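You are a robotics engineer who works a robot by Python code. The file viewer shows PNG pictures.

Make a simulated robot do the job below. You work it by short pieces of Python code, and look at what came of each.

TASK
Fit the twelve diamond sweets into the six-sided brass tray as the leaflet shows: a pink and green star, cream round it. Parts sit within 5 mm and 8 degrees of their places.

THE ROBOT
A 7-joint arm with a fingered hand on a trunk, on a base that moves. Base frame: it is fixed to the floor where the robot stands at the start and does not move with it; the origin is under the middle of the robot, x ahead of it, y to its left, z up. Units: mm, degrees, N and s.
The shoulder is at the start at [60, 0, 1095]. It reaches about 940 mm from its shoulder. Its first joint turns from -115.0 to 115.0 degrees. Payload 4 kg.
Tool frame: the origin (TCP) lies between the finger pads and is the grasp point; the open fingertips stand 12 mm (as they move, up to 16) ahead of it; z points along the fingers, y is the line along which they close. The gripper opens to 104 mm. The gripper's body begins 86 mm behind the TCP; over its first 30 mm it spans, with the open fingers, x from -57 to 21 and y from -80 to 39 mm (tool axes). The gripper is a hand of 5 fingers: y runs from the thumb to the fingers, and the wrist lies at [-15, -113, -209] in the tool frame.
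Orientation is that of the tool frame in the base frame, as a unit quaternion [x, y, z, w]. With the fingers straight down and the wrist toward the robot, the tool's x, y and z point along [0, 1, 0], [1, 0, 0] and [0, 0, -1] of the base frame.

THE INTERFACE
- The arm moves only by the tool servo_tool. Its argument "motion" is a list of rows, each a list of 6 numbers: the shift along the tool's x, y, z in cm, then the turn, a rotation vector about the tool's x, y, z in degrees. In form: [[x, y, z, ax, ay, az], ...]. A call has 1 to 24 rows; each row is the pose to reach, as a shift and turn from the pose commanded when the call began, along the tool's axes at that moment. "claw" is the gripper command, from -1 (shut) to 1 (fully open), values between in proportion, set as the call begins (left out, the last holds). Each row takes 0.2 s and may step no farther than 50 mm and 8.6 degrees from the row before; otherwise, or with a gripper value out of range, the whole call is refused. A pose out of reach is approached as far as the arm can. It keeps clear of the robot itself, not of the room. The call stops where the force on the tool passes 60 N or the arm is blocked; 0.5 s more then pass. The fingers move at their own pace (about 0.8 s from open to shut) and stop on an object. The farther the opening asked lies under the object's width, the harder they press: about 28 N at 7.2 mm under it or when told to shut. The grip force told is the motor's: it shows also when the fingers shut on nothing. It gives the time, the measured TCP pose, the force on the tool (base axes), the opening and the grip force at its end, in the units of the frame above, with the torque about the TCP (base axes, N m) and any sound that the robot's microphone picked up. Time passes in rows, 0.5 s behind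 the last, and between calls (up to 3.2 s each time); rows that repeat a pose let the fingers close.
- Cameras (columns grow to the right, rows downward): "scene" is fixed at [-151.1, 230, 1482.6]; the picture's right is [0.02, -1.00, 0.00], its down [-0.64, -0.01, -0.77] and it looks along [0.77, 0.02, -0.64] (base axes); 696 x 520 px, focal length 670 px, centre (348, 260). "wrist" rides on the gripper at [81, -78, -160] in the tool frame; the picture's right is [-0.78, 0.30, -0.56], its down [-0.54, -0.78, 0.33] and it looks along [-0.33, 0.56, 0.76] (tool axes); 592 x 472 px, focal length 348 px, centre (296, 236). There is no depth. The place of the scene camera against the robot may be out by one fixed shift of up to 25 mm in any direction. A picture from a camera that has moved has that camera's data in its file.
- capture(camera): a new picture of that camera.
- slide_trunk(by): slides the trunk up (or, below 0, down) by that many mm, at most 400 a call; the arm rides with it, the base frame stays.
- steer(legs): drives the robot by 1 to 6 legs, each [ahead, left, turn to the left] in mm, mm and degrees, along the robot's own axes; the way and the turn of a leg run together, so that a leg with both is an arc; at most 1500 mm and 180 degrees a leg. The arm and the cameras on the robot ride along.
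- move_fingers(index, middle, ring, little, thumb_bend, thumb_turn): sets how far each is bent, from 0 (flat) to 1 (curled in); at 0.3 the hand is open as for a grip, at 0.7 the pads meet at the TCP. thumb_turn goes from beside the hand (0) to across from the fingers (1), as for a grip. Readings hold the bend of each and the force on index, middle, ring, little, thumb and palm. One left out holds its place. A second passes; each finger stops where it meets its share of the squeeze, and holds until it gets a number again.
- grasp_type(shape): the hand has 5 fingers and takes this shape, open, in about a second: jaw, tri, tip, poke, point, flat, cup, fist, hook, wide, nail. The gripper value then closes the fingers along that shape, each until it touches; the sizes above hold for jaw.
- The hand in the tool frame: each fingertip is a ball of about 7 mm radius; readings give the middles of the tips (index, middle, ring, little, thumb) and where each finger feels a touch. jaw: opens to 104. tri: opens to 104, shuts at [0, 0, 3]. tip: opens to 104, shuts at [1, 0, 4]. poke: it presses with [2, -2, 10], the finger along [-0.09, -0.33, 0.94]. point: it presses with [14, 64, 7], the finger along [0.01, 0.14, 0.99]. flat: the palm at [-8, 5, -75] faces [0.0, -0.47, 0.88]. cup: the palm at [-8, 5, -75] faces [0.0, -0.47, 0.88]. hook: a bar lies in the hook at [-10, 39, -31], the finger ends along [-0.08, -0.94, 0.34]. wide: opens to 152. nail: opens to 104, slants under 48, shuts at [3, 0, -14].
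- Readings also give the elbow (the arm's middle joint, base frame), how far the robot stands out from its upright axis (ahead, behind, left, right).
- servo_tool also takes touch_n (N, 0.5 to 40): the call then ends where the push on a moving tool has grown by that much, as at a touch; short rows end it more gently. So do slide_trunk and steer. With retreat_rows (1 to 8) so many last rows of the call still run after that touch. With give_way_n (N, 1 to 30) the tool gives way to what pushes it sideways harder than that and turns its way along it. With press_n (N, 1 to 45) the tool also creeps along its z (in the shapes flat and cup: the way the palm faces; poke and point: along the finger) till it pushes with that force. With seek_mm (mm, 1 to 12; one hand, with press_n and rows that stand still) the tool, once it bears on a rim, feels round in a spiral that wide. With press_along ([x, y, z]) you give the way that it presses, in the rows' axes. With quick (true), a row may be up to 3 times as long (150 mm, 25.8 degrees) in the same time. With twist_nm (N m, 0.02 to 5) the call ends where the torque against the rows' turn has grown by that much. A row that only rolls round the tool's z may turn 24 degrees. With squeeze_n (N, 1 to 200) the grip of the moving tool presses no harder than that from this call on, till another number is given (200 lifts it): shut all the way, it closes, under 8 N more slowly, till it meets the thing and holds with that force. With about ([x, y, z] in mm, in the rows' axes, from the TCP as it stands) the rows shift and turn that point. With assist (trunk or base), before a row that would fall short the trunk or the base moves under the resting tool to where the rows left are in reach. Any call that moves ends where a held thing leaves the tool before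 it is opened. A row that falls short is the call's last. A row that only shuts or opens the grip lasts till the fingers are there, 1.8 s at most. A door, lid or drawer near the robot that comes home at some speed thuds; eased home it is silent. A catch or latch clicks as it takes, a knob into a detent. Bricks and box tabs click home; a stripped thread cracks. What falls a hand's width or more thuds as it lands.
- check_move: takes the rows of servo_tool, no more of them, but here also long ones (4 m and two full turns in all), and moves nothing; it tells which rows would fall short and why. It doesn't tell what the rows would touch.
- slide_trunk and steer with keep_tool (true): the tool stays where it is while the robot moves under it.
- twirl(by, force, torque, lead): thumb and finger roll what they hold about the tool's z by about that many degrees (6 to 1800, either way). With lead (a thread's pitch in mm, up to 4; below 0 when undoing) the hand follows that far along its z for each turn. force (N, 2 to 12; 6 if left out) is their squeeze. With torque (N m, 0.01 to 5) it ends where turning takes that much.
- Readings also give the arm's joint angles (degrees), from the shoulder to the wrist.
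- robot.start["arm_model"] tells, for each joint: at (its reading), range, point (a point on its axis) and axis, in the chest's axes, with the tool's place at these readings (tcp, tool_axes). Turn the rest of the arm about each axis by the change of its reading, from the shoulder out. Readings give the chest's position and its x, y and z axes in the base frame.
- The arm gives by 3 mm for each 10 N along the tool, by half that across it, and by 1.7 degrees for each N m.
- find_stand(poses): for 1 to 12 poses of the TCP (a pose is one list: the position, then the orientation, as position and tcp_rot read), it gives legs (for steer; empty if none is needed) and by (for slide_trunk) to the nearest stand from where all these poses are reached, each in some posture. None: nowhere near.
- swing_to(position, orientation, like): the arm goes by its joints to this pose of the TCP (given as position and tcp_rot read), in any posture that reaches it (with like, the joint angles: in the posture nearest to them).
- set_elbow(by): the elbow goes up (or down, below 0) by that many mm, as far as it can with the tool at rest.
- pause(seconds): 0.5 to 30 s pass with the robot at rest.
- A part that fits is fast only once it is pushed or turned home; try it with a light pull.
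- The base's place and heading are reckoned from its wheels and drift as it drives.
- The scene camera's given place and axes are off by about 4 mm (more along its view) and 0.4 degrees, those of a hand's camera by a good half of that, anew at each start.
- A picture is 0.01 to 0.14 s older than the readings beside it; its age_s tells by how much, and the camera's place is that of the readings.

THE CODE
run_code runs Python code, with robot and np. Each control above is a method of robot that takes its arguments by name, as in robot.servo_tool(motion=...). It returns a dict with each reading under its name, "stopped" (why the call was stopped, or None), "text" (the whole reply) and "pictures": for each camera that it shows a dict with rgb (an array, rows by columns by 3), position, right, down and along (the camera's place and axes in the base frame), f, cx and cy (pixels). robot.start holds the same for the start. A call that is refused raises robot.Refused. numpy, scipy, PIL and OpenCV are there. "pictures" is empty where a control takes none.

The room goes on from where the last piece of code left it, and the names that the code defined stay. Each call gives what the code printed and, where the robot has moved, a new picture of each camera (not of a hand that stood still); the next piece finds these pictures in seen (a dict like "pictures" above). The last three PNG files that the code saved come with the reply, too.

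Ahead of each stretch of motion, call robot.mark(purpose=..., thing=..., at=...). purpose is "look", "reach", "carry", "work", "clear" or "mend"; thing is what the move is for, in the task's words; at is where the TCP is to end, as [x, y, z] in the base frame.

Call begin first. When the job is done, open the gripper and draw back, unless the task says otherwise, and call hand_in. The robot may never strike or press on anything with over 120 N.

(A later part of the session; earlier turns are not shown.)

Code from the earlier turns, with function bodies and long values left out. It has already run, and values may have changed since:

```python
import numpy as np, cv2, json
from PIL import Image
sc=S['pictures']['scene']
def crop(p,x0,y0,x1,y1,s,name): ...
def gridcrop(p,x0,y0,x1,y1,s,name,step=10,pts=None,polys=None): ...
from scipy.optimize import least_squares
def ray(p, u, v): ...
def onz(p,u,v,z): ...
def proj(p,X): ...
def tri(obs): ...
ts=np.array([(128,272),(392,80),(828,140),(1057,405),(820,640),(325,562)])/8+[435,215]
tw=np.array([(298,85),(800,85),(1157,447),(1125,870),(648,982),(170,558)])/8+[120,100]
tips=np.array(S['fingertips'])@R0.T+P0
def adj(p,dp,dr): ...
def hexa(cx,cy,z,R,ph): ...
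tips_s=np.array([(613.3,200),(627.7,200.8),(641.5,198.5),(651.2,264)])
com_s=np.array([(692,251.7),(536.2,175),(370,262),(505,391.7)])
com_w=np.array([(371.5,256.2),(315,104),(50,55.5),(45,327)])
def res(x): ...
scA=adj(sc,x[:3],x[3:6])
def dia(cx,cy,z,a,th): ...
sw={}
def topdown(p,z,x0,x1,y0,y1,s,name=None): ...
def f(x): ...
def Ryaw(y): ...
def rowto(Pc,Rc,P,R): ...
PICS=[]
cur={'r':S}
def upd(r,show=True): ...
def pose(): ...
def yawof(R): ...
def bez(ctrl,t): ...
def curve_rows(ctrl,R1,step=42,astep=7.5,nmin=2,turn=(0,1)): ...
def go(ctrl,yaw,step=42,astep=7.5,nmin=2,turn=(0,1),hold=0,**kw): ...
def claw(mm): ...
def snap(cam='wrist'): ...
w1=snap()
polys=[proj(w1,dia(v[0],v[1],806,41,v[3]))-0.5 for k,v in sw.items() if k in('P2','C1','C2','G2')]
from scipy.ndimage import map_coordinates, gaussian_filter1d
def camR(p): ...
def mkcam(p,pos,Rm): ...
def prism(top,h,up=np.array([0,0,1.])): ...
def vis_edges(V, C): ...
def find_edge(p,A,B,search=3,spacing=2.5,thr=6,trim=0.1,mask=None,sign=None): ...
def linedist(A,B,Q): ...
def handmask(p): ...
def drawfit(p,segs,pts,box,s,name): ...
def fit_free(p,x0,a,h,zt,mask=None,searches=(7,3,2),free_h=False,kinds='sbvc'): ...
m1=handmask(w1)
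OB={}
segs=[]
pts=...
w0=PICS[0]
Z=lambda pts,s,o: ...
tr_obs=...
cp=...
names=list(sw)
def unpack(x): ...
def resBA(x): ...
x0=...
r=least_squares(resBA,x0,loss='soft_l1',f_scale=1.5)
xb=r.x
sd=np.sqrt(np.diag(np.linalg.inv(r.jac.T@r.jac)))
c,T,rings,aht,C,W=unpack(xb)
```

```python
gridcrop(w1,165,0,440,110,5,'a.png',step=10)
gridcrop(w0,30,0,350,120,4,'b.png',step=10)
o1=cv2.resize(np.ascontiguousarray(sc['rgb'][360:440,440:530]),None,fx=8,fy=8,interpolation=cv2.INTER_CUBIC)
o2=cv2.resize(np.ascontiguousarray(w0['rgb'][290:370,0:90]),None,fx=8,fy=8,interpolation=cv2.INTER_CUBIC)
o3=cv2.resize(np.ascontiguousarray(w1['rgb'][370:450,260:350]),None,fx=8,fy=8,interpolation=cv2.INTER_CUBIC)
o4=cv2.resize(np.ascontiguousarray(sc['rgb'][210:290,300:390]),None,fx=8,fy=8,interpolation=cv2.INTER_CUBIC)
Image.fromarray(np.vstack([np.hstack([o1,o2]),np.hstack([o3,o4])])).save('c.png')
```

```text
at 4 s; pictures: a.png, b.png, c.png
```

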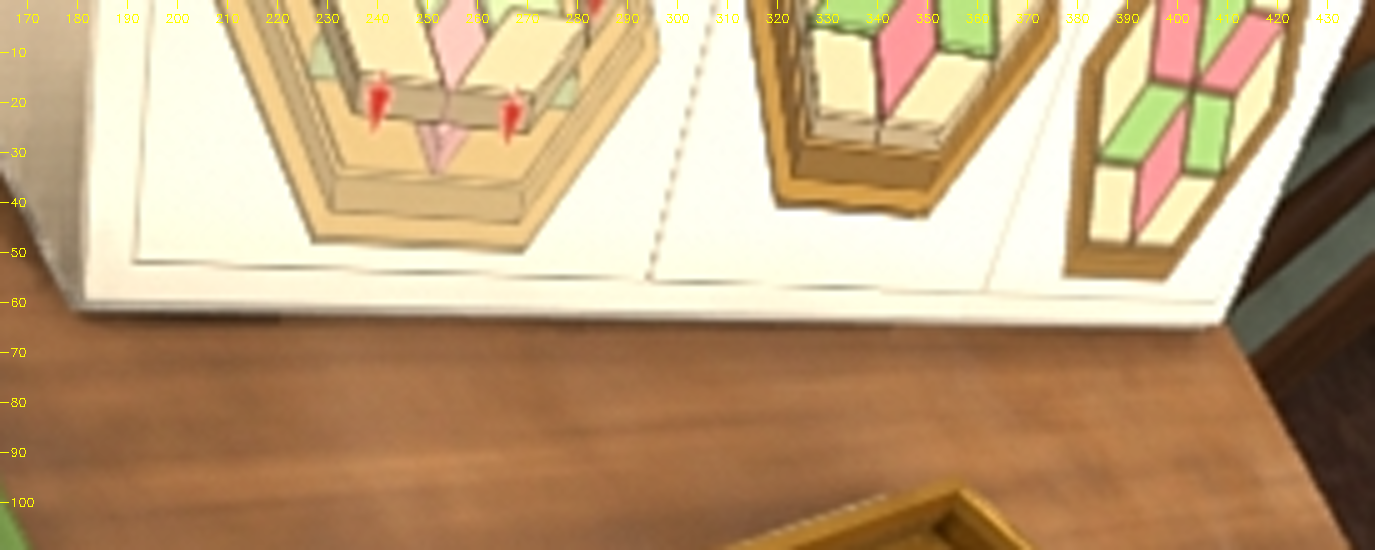

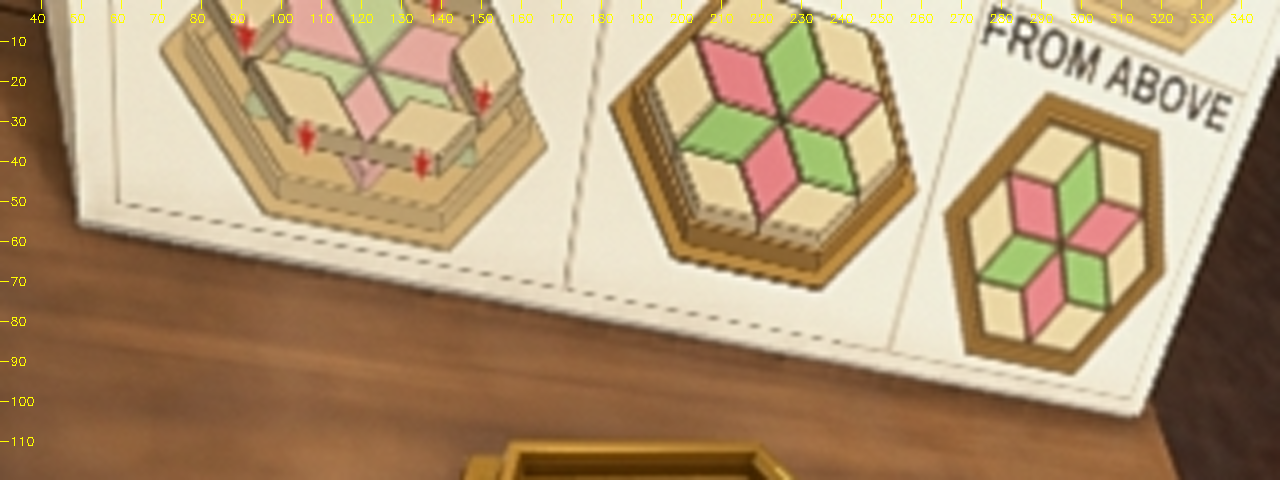

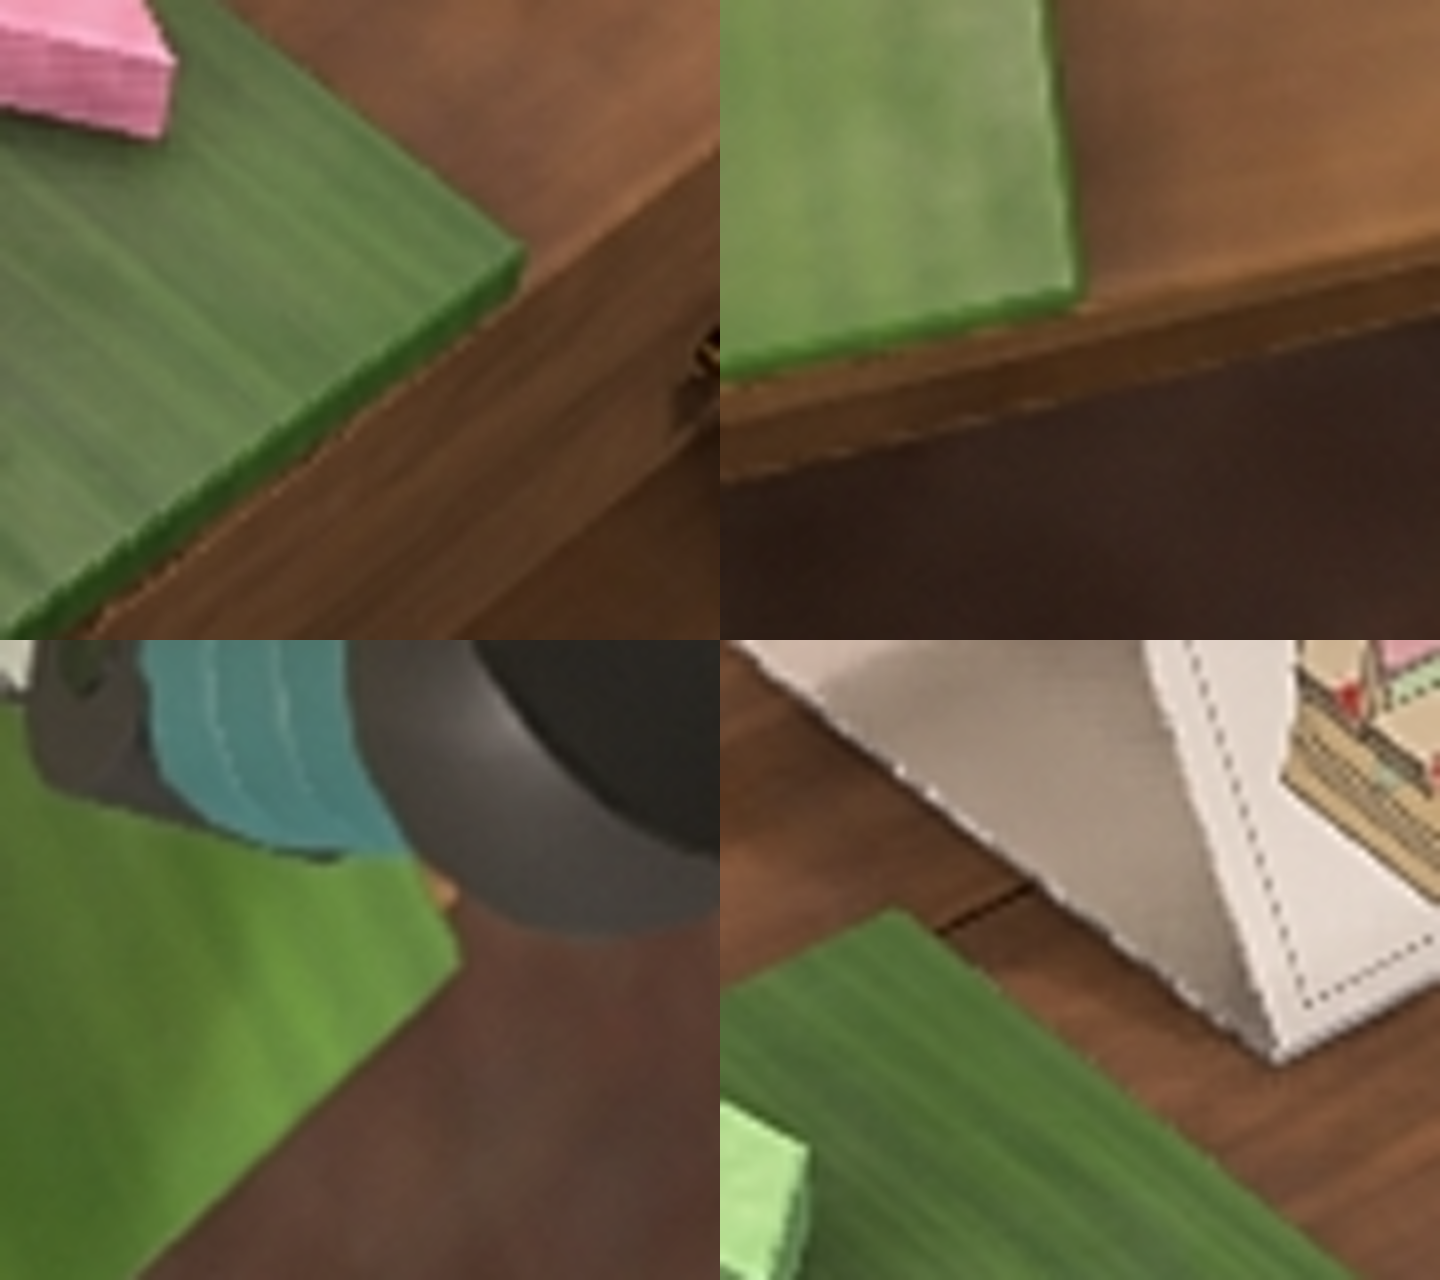

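```python
for k,v in zip(names,W): sw[k]=np.array(v)
r=go([(487.2,124.7,840),(487.2,124.7,808.5)],-14.7,step=20,hold=1)
w2=snap();print(w2['R'].T@(w2['position']-w2['P']))
m2=handmask(w2);segs=[];pts=[]
for k in('P2','C1','C2','G2'):
    try:
        x,obs,e=fit_free(w2,sw[k],40.8,19.0,810.5,m2,free_h=True);print(k,x,e.round(2));OB['w2',k]=obs
    except Exception as ex: print(k,ex);continue
    uv=proj(w2,prism(dia(x[0],x[1],810.5,x[3],x[2]),x[4]))
    for i,j,kk,Q in obs: segs.append((uv[i],uv[j]));pts+=list(Q)
drawfit(w2,segs,pts,(200,220,360,400),6,'a.png')
```

```text
t 6.0 pos [489.3 124.6 823. ] yaw -14.53 zax [ -24.   22. -999.] F [2.2, -1.6, 39.6] open 54.3 grip 0.1 stopped None
   tips [0.7, 33.4, 4.0] [-1.1, -35.8, 2.0] ff [0.1, 0.0, 0.1, 0.1, 39.8, 0.1] {'touch': [None, None, None, None, [2.7, -39.5, 11.3]], "joints allow a turn about the tool's z of": [180.0, -360.0]}
[  82.82  -78.26 -160.99]
P2 [486.11 119.11  69.31  39.69  18.56] 0.12
C1 [569.2  256.01  84.07  41.31  19.4 ] 0.06
C2 [509.04 212.14 -51.58  41.36  19.34] 0.06
G2 [416.4  172.12  30.57  41.35  19.68] 0.04
at 6 s; pictures: scene, wrist, a.png
```

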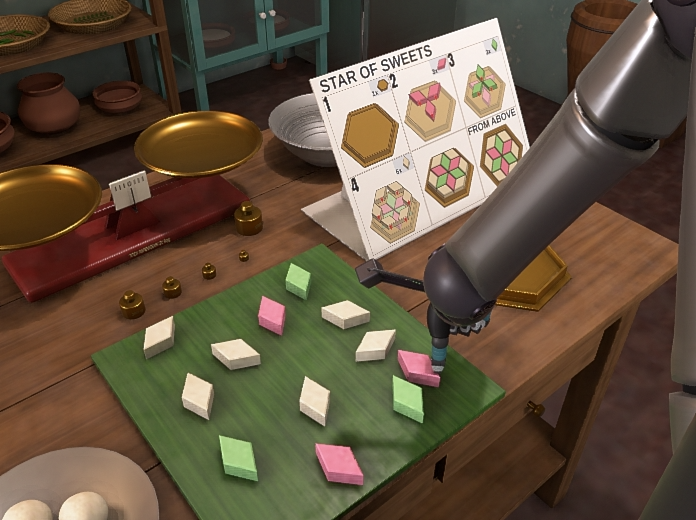

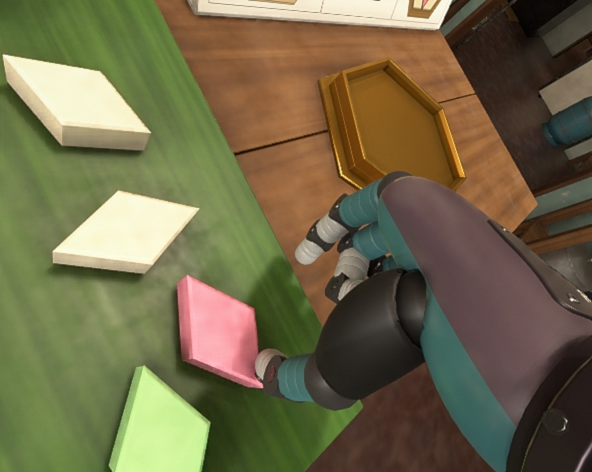

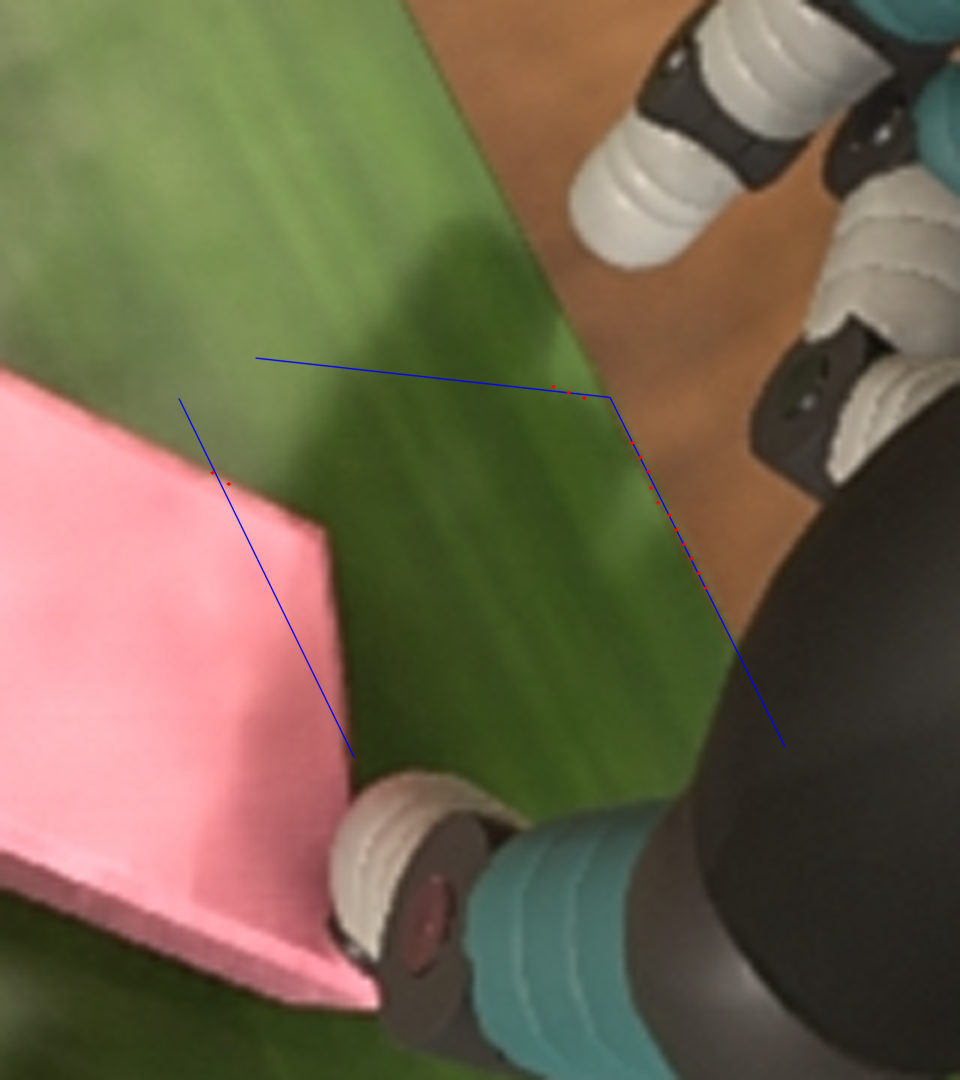

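```python
P,R=pose()
print('touch z',(P+R@np.array([2.7,-39.5,11.3])))
q=np.array([onz(w2,*uv,811.5) for uv in [(189,276),(255,308),(263,384),(190,347)]]);print(q,q.mean(0))
d=q[0]-q[2];g=[*q.mean(0)[:2],np.degrees(np.arctan2(d[1],d[0]))]
x,obs,e=fit_free(w2,g,40.7,19.0,811.5,m2);print(x,e)
robot.mark(purpose='mend',thing='pink diamond sweet',at=[float(x[0]),float(x[1]),840])
# straight up, in the rows' axes, from the commanded pose
Rc=Ryaw(-14.7)
r=upd(robot.servo_tool(motion=[[0,0,-1.0,0,0,0],[0,0,-2.2,0,0,0],[0,0,-3.0,0,0,0]]))
w3=snap();m3=handmask(w3)
x,obs,e=fit_free(w3,x[:3],40.7,19.0,811.5,m3,free_h=True);print(x,e)
uv=proj(w3,prism(dia(x[0],x[1],811.5,x[3],x[2]),x[4]));segs=[];pts=[]
for i,j,kk,Q in obs: segs.append((uv[i],uv[j]));pts+=list(Q)
drawfit(w3,segs,pts,(140,240,340,420),5,'a.png')
```

```text
touch z [451.48 137.36 812.89]
[[491.91 180.9  811.5 ]
 [484.16 141.46 811.5 ]
 [446.44 130.14 811.5 ]
 [458.08 172.1  811.5 ]] [470.15 156.15 811.5 ]
[468.37 155.92  47.53  40.7   19.  ] 0.12009580003529782
t 7.2 pos [487.2 124.1 840.6] yaw -14.63 zax [   -1.     2. -1000.] F [0.4, -0.2, 0.2] open 52.4 grip 0.1 stopped None
   tips [0.7, 33.4, 4.0] [-0.4, -34.8, 3.4] ff [0.0, 0.1, 0.1, 0.1, 0.0, 0.0] {"joints allow a turn about the tool's z of": [180.0, -360.0]}
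[467.73 154.99  47.97  40.87  19.34] 0.06377310813474046
at 7 s; pictures: scene, wrist, a.png
```

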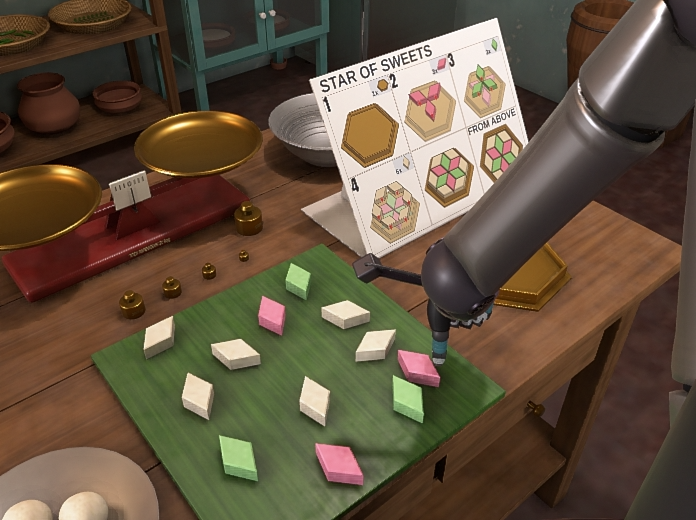

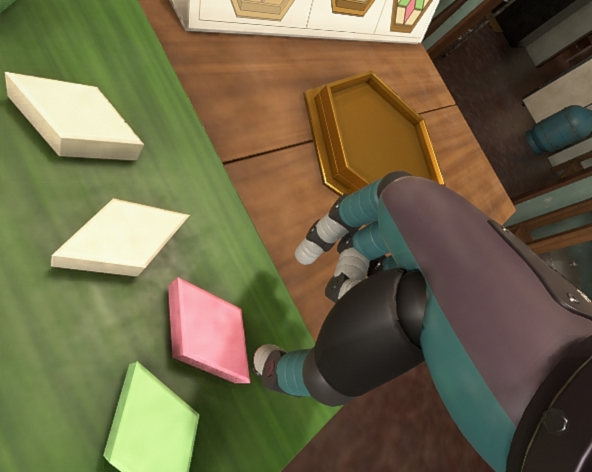

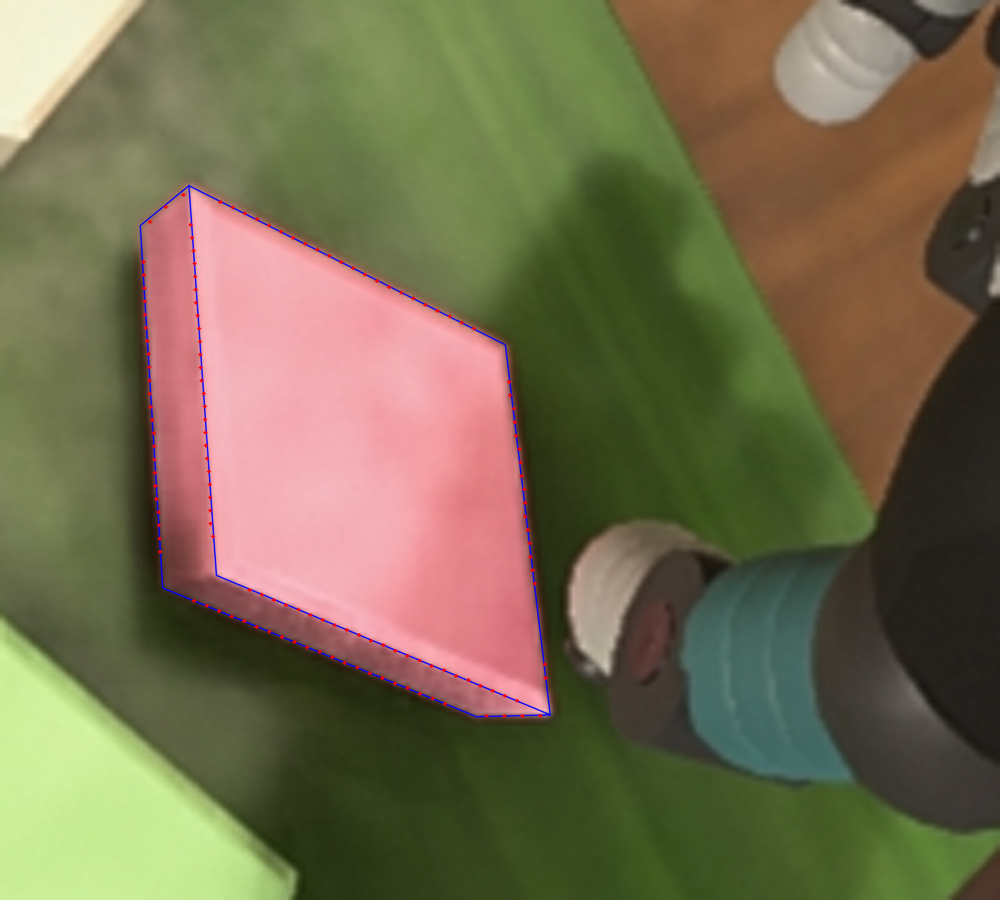

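```python
sw['P2']=x[:3].copy()
for p in PICS: print(p['P'],p['position'],p['R'].T@(p['position']-p['P']))
A_,H_,ZT=40.7,19.1,811.5
from scipy.spatial import ConvexHull
def polydist(q,Pg):
    d=[]
    for i in range(len(Pg)):
        a,b=Pg[i,:2],Pg[(i+1)%len(Pg),:2];t=np.clip((q-a)@(b-a)/((b-a)@(b-a)),0,1);d.append(np.linalg.norm(a+t*(b-a)-q))
    return min(d)*(-1 if cv2.pointPolygonTest(Pg[:,:2].astype(np.float32),(float(q[0]),float(q[1])),False)>0 else 1)
def clear(k,yaw,op,skip=()):
    e=np.array([np.cos(np.radians(yaw)),np.sin(np.radians(yaw))]);c=sw[k][:2]
    return [min((round(polydist(c+s*e*(op/2+7.5),dia(*sw[j][:2],0,A_,sw[j][2]))-7.5,1),j) for j in sw if j!=k and j not in skip) for s in(1,-1)]
print(clear('P2',-12,46),clear('P2',-72,46))
P,R=pose()
print(robot.check_move(motion=[rowto(P,R,(467.7,155,840),Ryaw(-72)),rowto(P,R,(467.7,155,808),Ryaw(-72))])['text'])
```

```text
[ 476.   -67.7 1033.8] [ 397.3   14.6 1194.6] [  82.07  -78.93 -160.8 ]
[491.2 125.  871.3] [ 434.8  223.3 1029.3] [  82.11  -77.59 -158.26]
[489.3 124.6 823. ] [438.3 220.9 987.4] [  82.82  -78.26 -160.99]
[487.2 124.1 840.6] [430.9 222.8 999.7] [  81.47  -79.66 -158.87]
[(np.float64(37.9), 'C2'), (np.float64(-1.3), 'G2')] [(np.float64(50.3), 'G2'), (np.float64(5.4), 'G2')]
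every row is in reach
fingertips at the last pose, as now bent (base frame): [[478.0, 124.0, 802.0], [457.0, 157.0, 853.0], [441.0, 154.0, 861.0], [429.0, 152.0, 868.0], [457.0, 188.0, 803.0]]
at 7 s; pictures: scene, wrist
```

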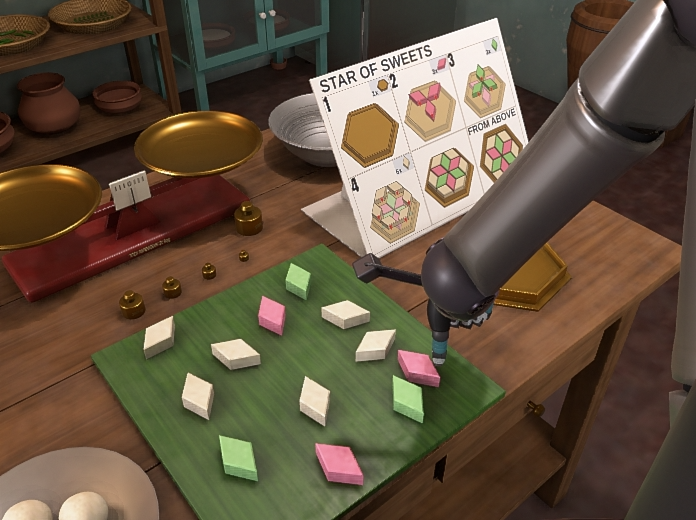

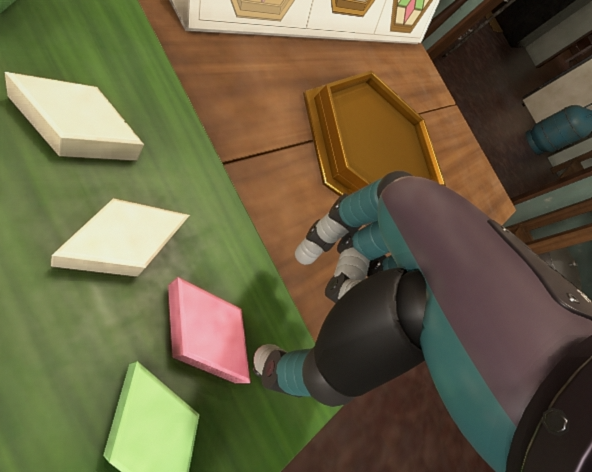

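```python
def look(k,p=None,zt=None,free_h=False,draw='a.png',searches=(7,3,2),guess=None):
    p=p or snap();zt=zt or ZT;m=handmask(p)
    x,obs,e=fit_free(p,sw[k] if guess is None else guess,A_,H_,zt,m,searches=searches,free_h=free_h)
    uv=proj(p,prism(dia(x[0],x[1],zt,x[3],x[2]),x[4]));segs=[];pts=[]
    for i,j,kk,Q in obs: segs.append((uv[i],uv[j]));pts+=list(Q)
    c=uv.mean(0)
    if draw: drawfit(p,segs,pts,(c[0]-90,c[1]-90,c[0]+90,c[1]+90),4,draw)
    print(k,'fit',x,'err %.2f n %d'%(e,len(pts)),'in tool',p['R'].T@(np.r_[x[:2],zt]-p['P']),'camtool',p['R'].T@(p['position']-p['P']))
    return x,e,len(pts),p
r=go([(467.7,155,838)],-72,claw=claw(49),hold=1)
x,e,n,w4=look('P2',free_h=True)
for k in('C1','C2','G1'): look(k,w4,free_h=True,draw=None)
```

```text
t 9.6 pos [466.7 156.5 836.2] yaw -71.81 zax [    6.    -1. -1000.] F [-0.4, 0.4, 0.3] open 47.9 grip 0.1 stopped None
   tips [-0.4, 31.2, 4.2] [0.2, -32.8, 2.6] ff [0.0, 0.0, 0.0, 0.0, 0.0, 0.0] {"joints allow a turn about the tool's z of": [120.0, -360.0]}
P2 fit [465.05 154.45  48.75  40.52  19.84] err 0.22 n 92 in tool [-2.35  1.36 24.69] camtool [  81.07  -78.24 -159.98]
C1 fit [565.67 254.7   84.17  40.7    0.12] err 0.02 n 72 in tool [124.54 -62.47  25.22] camtool [  81.07  -78.24 -159.98]
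C2 fit [505.98 211.41 -51.51  41.19  18.84] err 0.04 n 140 in tool [ 54.32 -39.97  24.89] camtool [  81.07  -78.24 -159.98]
G1 fit [638.17 329.45  23.3   40.7   19.1 ] err 0.00 n 0 in tool [ 216.75 -110.86   25.59] camtool [  81.07  -78.24 -159.98]
at 10 s; pictures: scene, wrist, a.png
```

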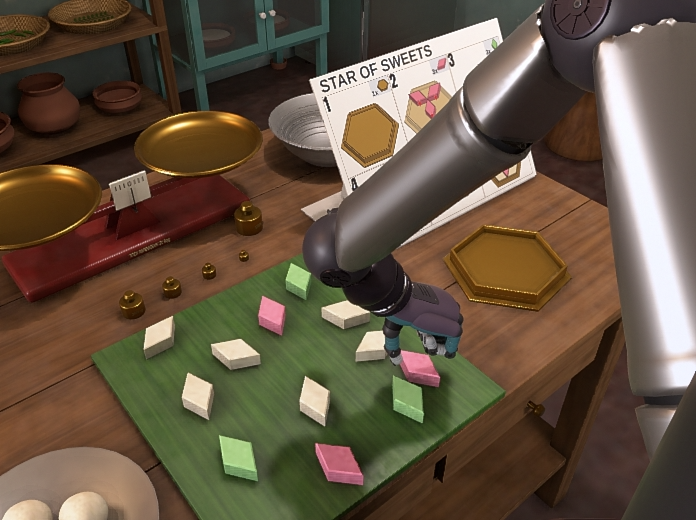

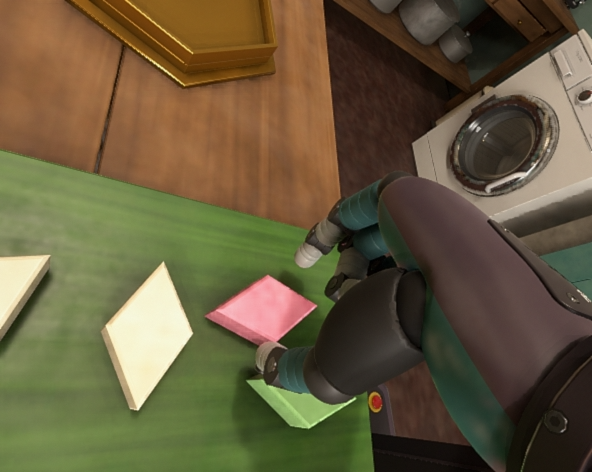

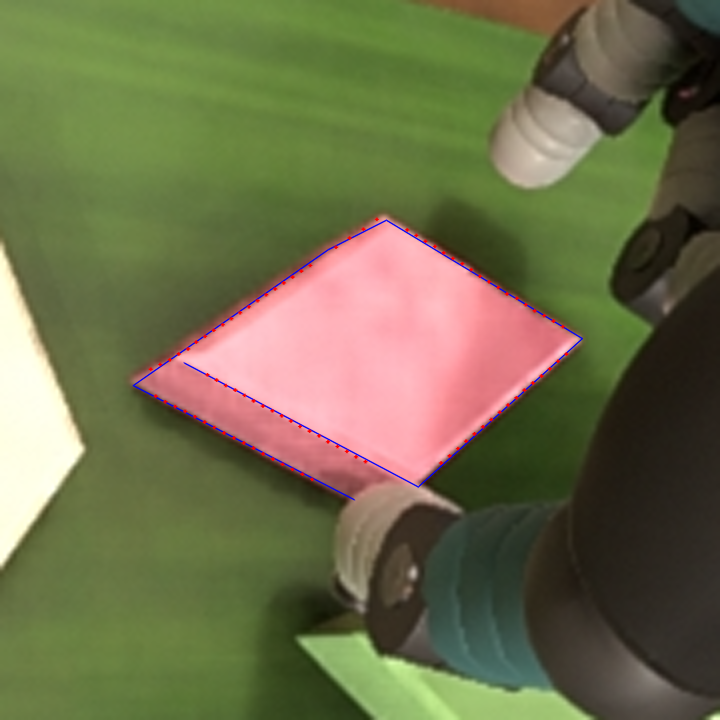

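```python
gridcrop(w4,60,0,290,100,6,'a.png',step=10)
gridcrop(w2,310,50,470,200,8,'b.png',step=10)
gridcrop(w4,230,230,340,400,7,'c.png',step=10,pts=proj(w4,w4['tips']@w4['R'].T+w4['P'])-0.5)
```

```text
at 10 s; pictures: a.png, b.png, c.png
```

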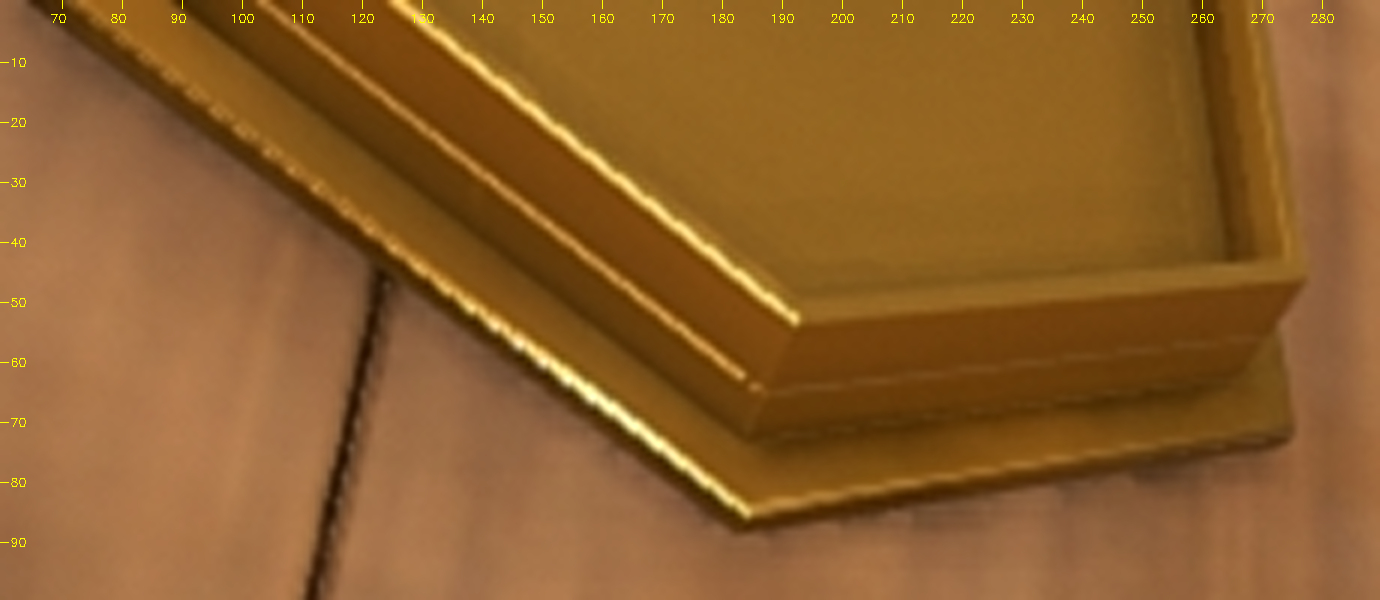

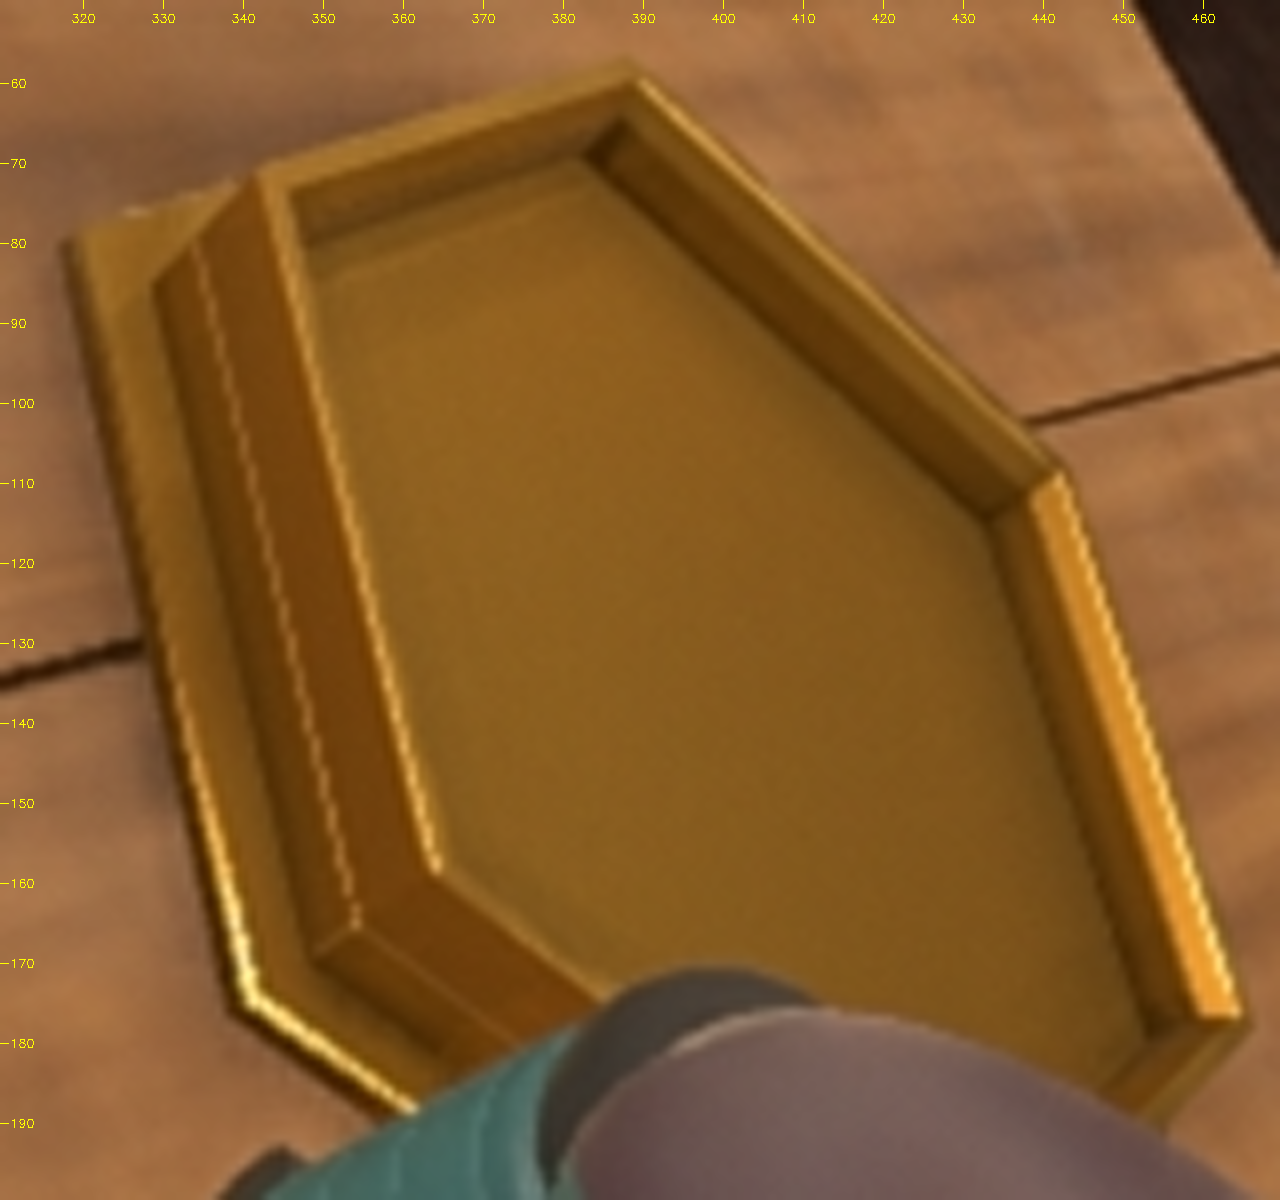

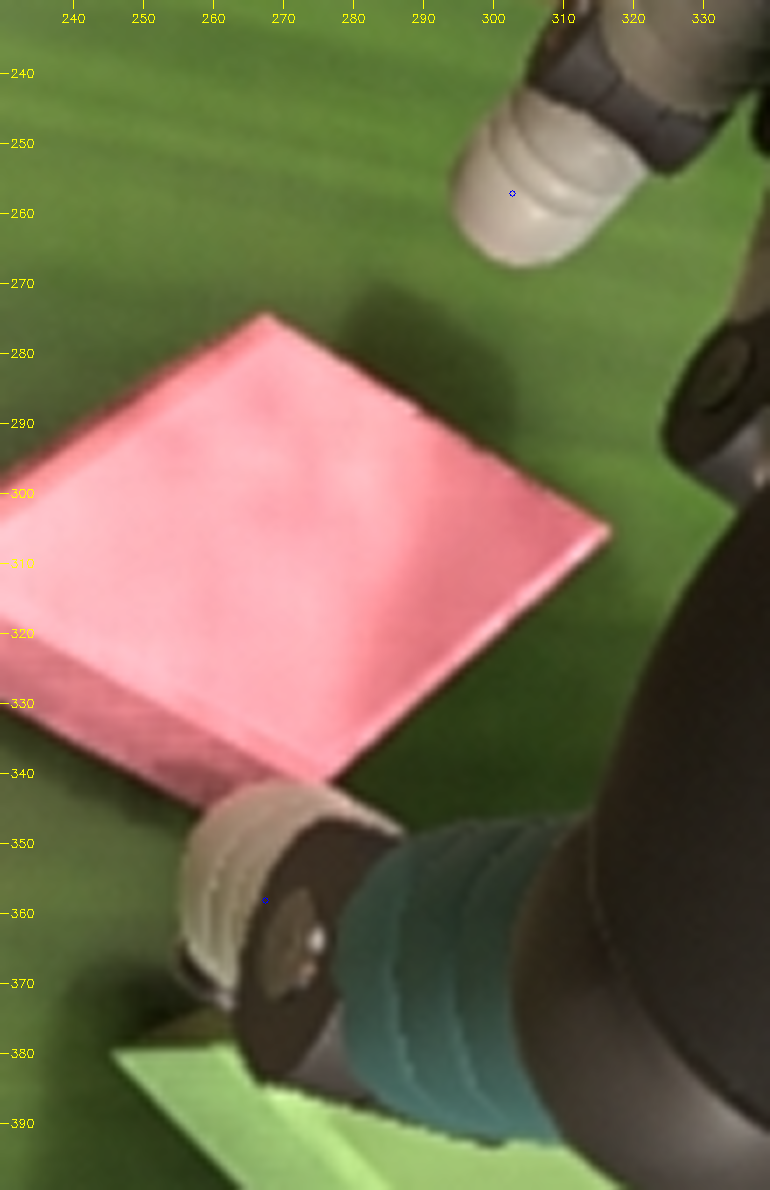

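```python
def rel(d,dyaw=0,n=None,hold=0,step=12,**kw):
    # shift d in the tool's axes (mm) from the commanded pose; lateral part is done early
    d=np.array(d,float);n=n or max(1,int(np.ceil(np.linalg.norm(d)/step)))
    rows=[]
    for i in range(1,n+1):
        s=i/n;l=min(1,s*2) if d[2]>0 else s
        rows.append([d[0]*l/10,d[1]*l/10,d[2]*s/10,0,0,-dyaw*l])
    return upd(robot.servo_tool(motion=rows+[rows[-1]]*hold,**kw))
robot.mark(purpose='reach',thing='pink diamond sweet',at=[466,155.5,812])
r=rel([-1,0.7,24.5],n=5,touch_n=4)
x,e,n,w5=look('P2',free_h=True)
```

```text
t 11.0 pos [467.3 155.6 811.4] yaw -71.94 zax [    4.    -1. -1000.] F [0.9, 0.1, -1.1] open 47.9 grip 0.1 stopped None
   tips [-0.4, 31.2, 4.2] [0.2, -32.8, 2.6] ff [0.0, 0.0, 0.0, 0.0, 0.0, 0.0] {"joints allow a turn about the tool's z of": [120.0, -360.0]}
P2 fit [464.97 155.38  49.1   40.31  19.57] err 0.33 n 86 in tool [-2.28 -0.51 -0.11] camtool [  79.78  -78.63 -159.62]
at 11 s; pictures: scene, wrist, a.png
```

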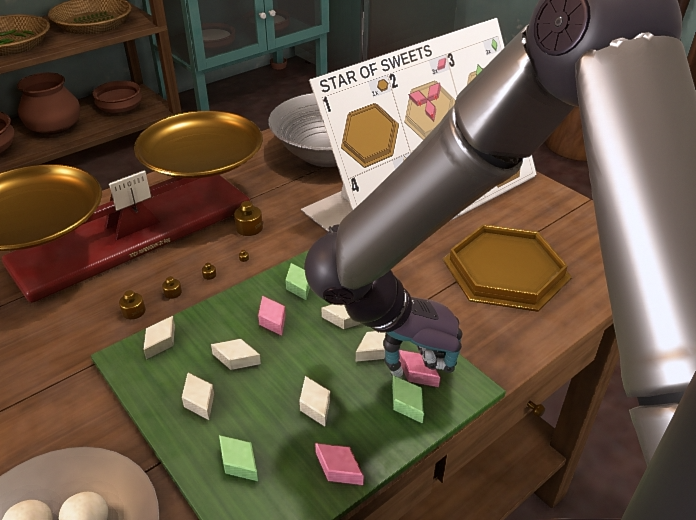

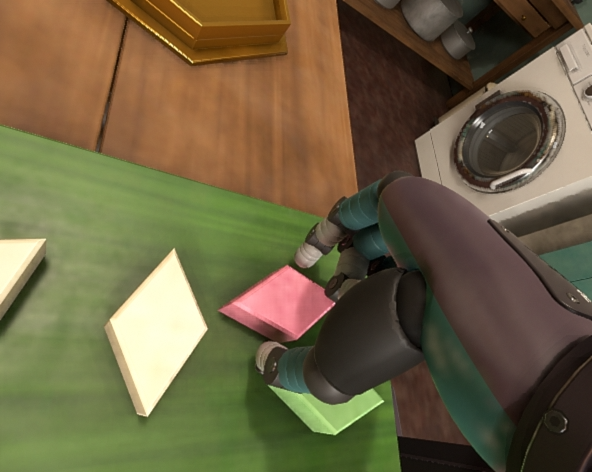

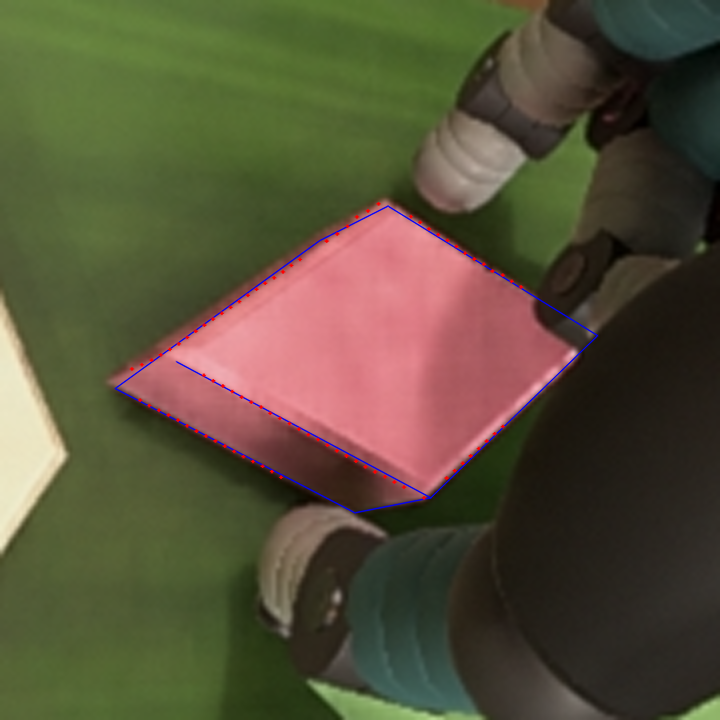

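```python
r=upd(robot.servo_tool(motion=[[0]*6],claw=-1,squeeze_n=6))
w6=snap()
gridcrop(w6,200,230,360,390,6,'a.png',step=10,pts=proj(w6,w6['tips']@w6['R'].T+w6['P'])-0.5)
```

```text
t 12.7 pos [467.  155.6 811. ] yaw -71.81 zax [    6.    -1. -1000.] F [0.4, -0.1, -0.3] open 31.4 grip 6.1 stopped None
   tips [-0.1, 21.1, 3.8] [-0.4, -24.0, 3.1] ff [5.9, 0.0, 0.0, 0.1, 5.8, 0.0] {'mean force': [0.14, -0.22, 0.08], 'touch': [[0.0, 15.4, 4.1], None, None, None, [-0.3, -19.1, 3.5]], "joints allow a turn about the tool's z of": [120.0, -360.0]}
at 13 s; pictures: scene, wrist, a.png
```

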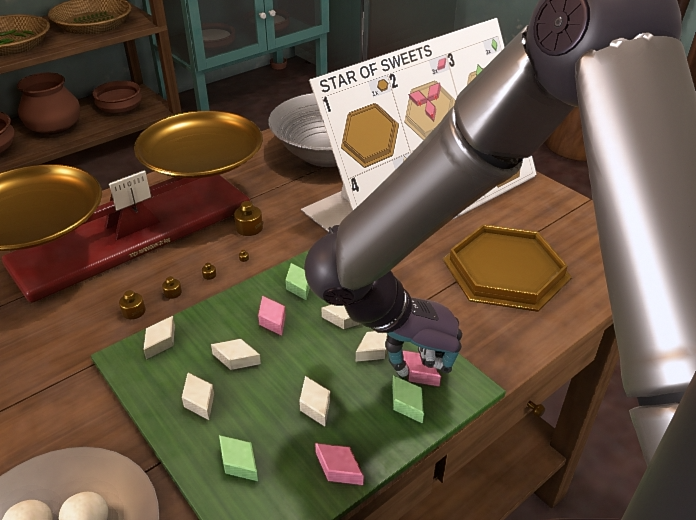

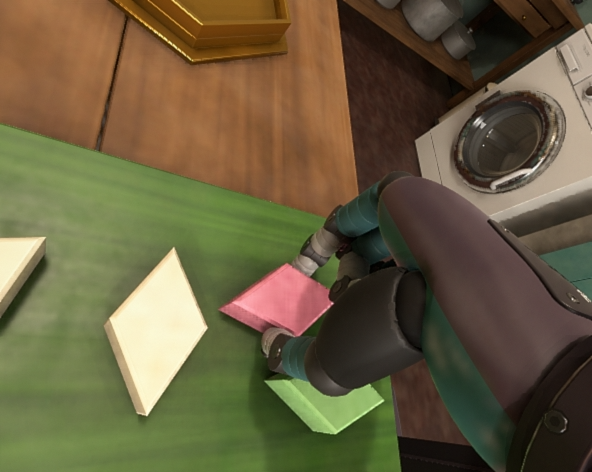

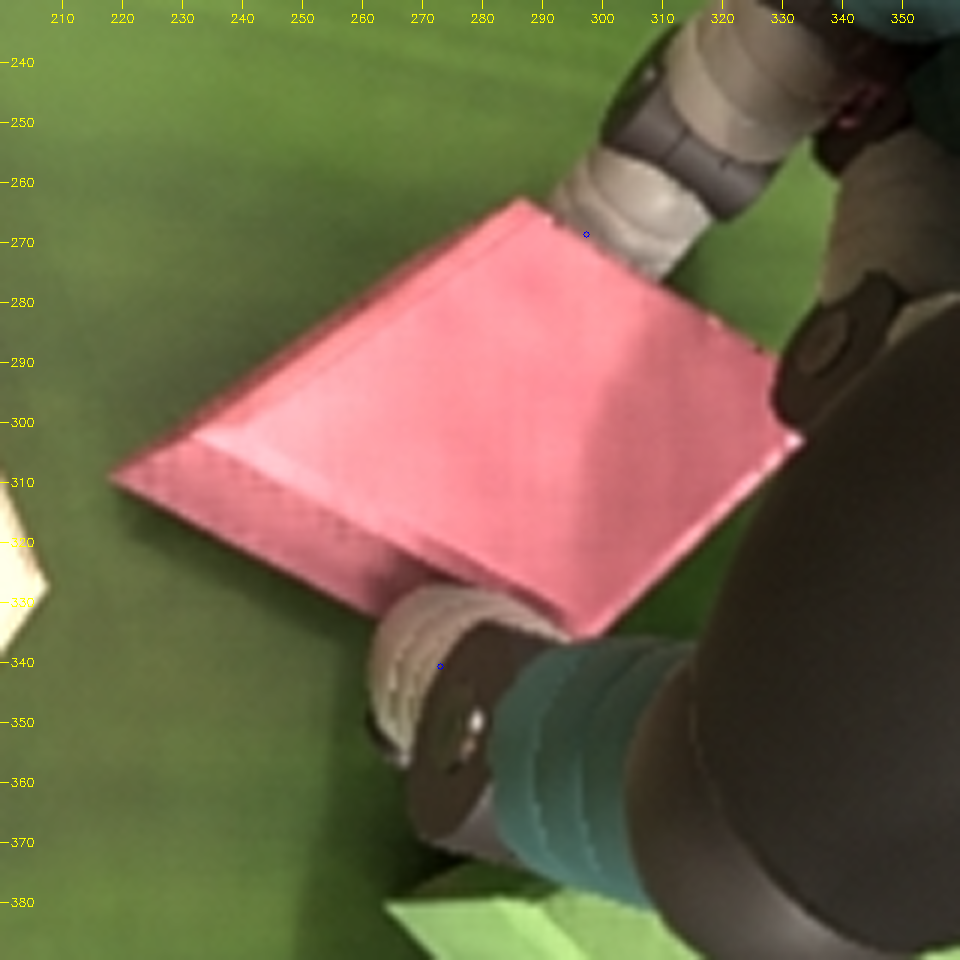

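```python
TC=np.array([700.0,-0.5]);TPH=78.5;CELL=42.0
def u2(a): return np.array([np.cos(np.radians(a)),np.sin(np.radians(a))])
def star(k): a=TPH-30+60*k; return np.r_[TC+u2(a)*CELL*np.sqrt(3)/2,a]   # k=0:48.5 green,1:108.5 pink,...
def cream(k): a=TPH-60+60*k; return np.r_[TC+u2(a)*CELL*1.5,a+90]        # k=0:18.5,1:78.5,...
def carry(T,yaw,**kw):
    P,R=pose();T=np.array(T,float)
    return go([P+[0,0,40],P+[0,0,85],T+[0,0,45],T],yaw,turn=(0.12,0.92),hold=1,**kw)
s=star(1)
robot.mark(purpose='carry',thing='pink diamond sweet',at=[float(s[0]),float(s[1]),814])
r=carry([s[0]+1.5,s[1],838],-11.5)
w7=snap()
gridcrop(w7,130,160,430,460,4,'a.png',step=10)
```

```text
t 15.7 pos [690.   32.4 838.1] yaw -11.61 zax [   -2.     6. -1000.] F [0.4, -0.2, -1.2] open 30.0 grip 6.2 stopped None
   tips [-0.1, 21.1, 3.8] [0.7, -25.9, 2.7] ff [5.7, 0.0, 0.0, 0.0, 5.7, 0.0] {'touch': [[0.9, 15.8, 4.0], None, None, None, [0.8, -19.2, 3.8]], "joints allow a turn about the tool's z of": [110.0, -20.0]}
at 16 s; pictures: scene, wrist, a.png
```

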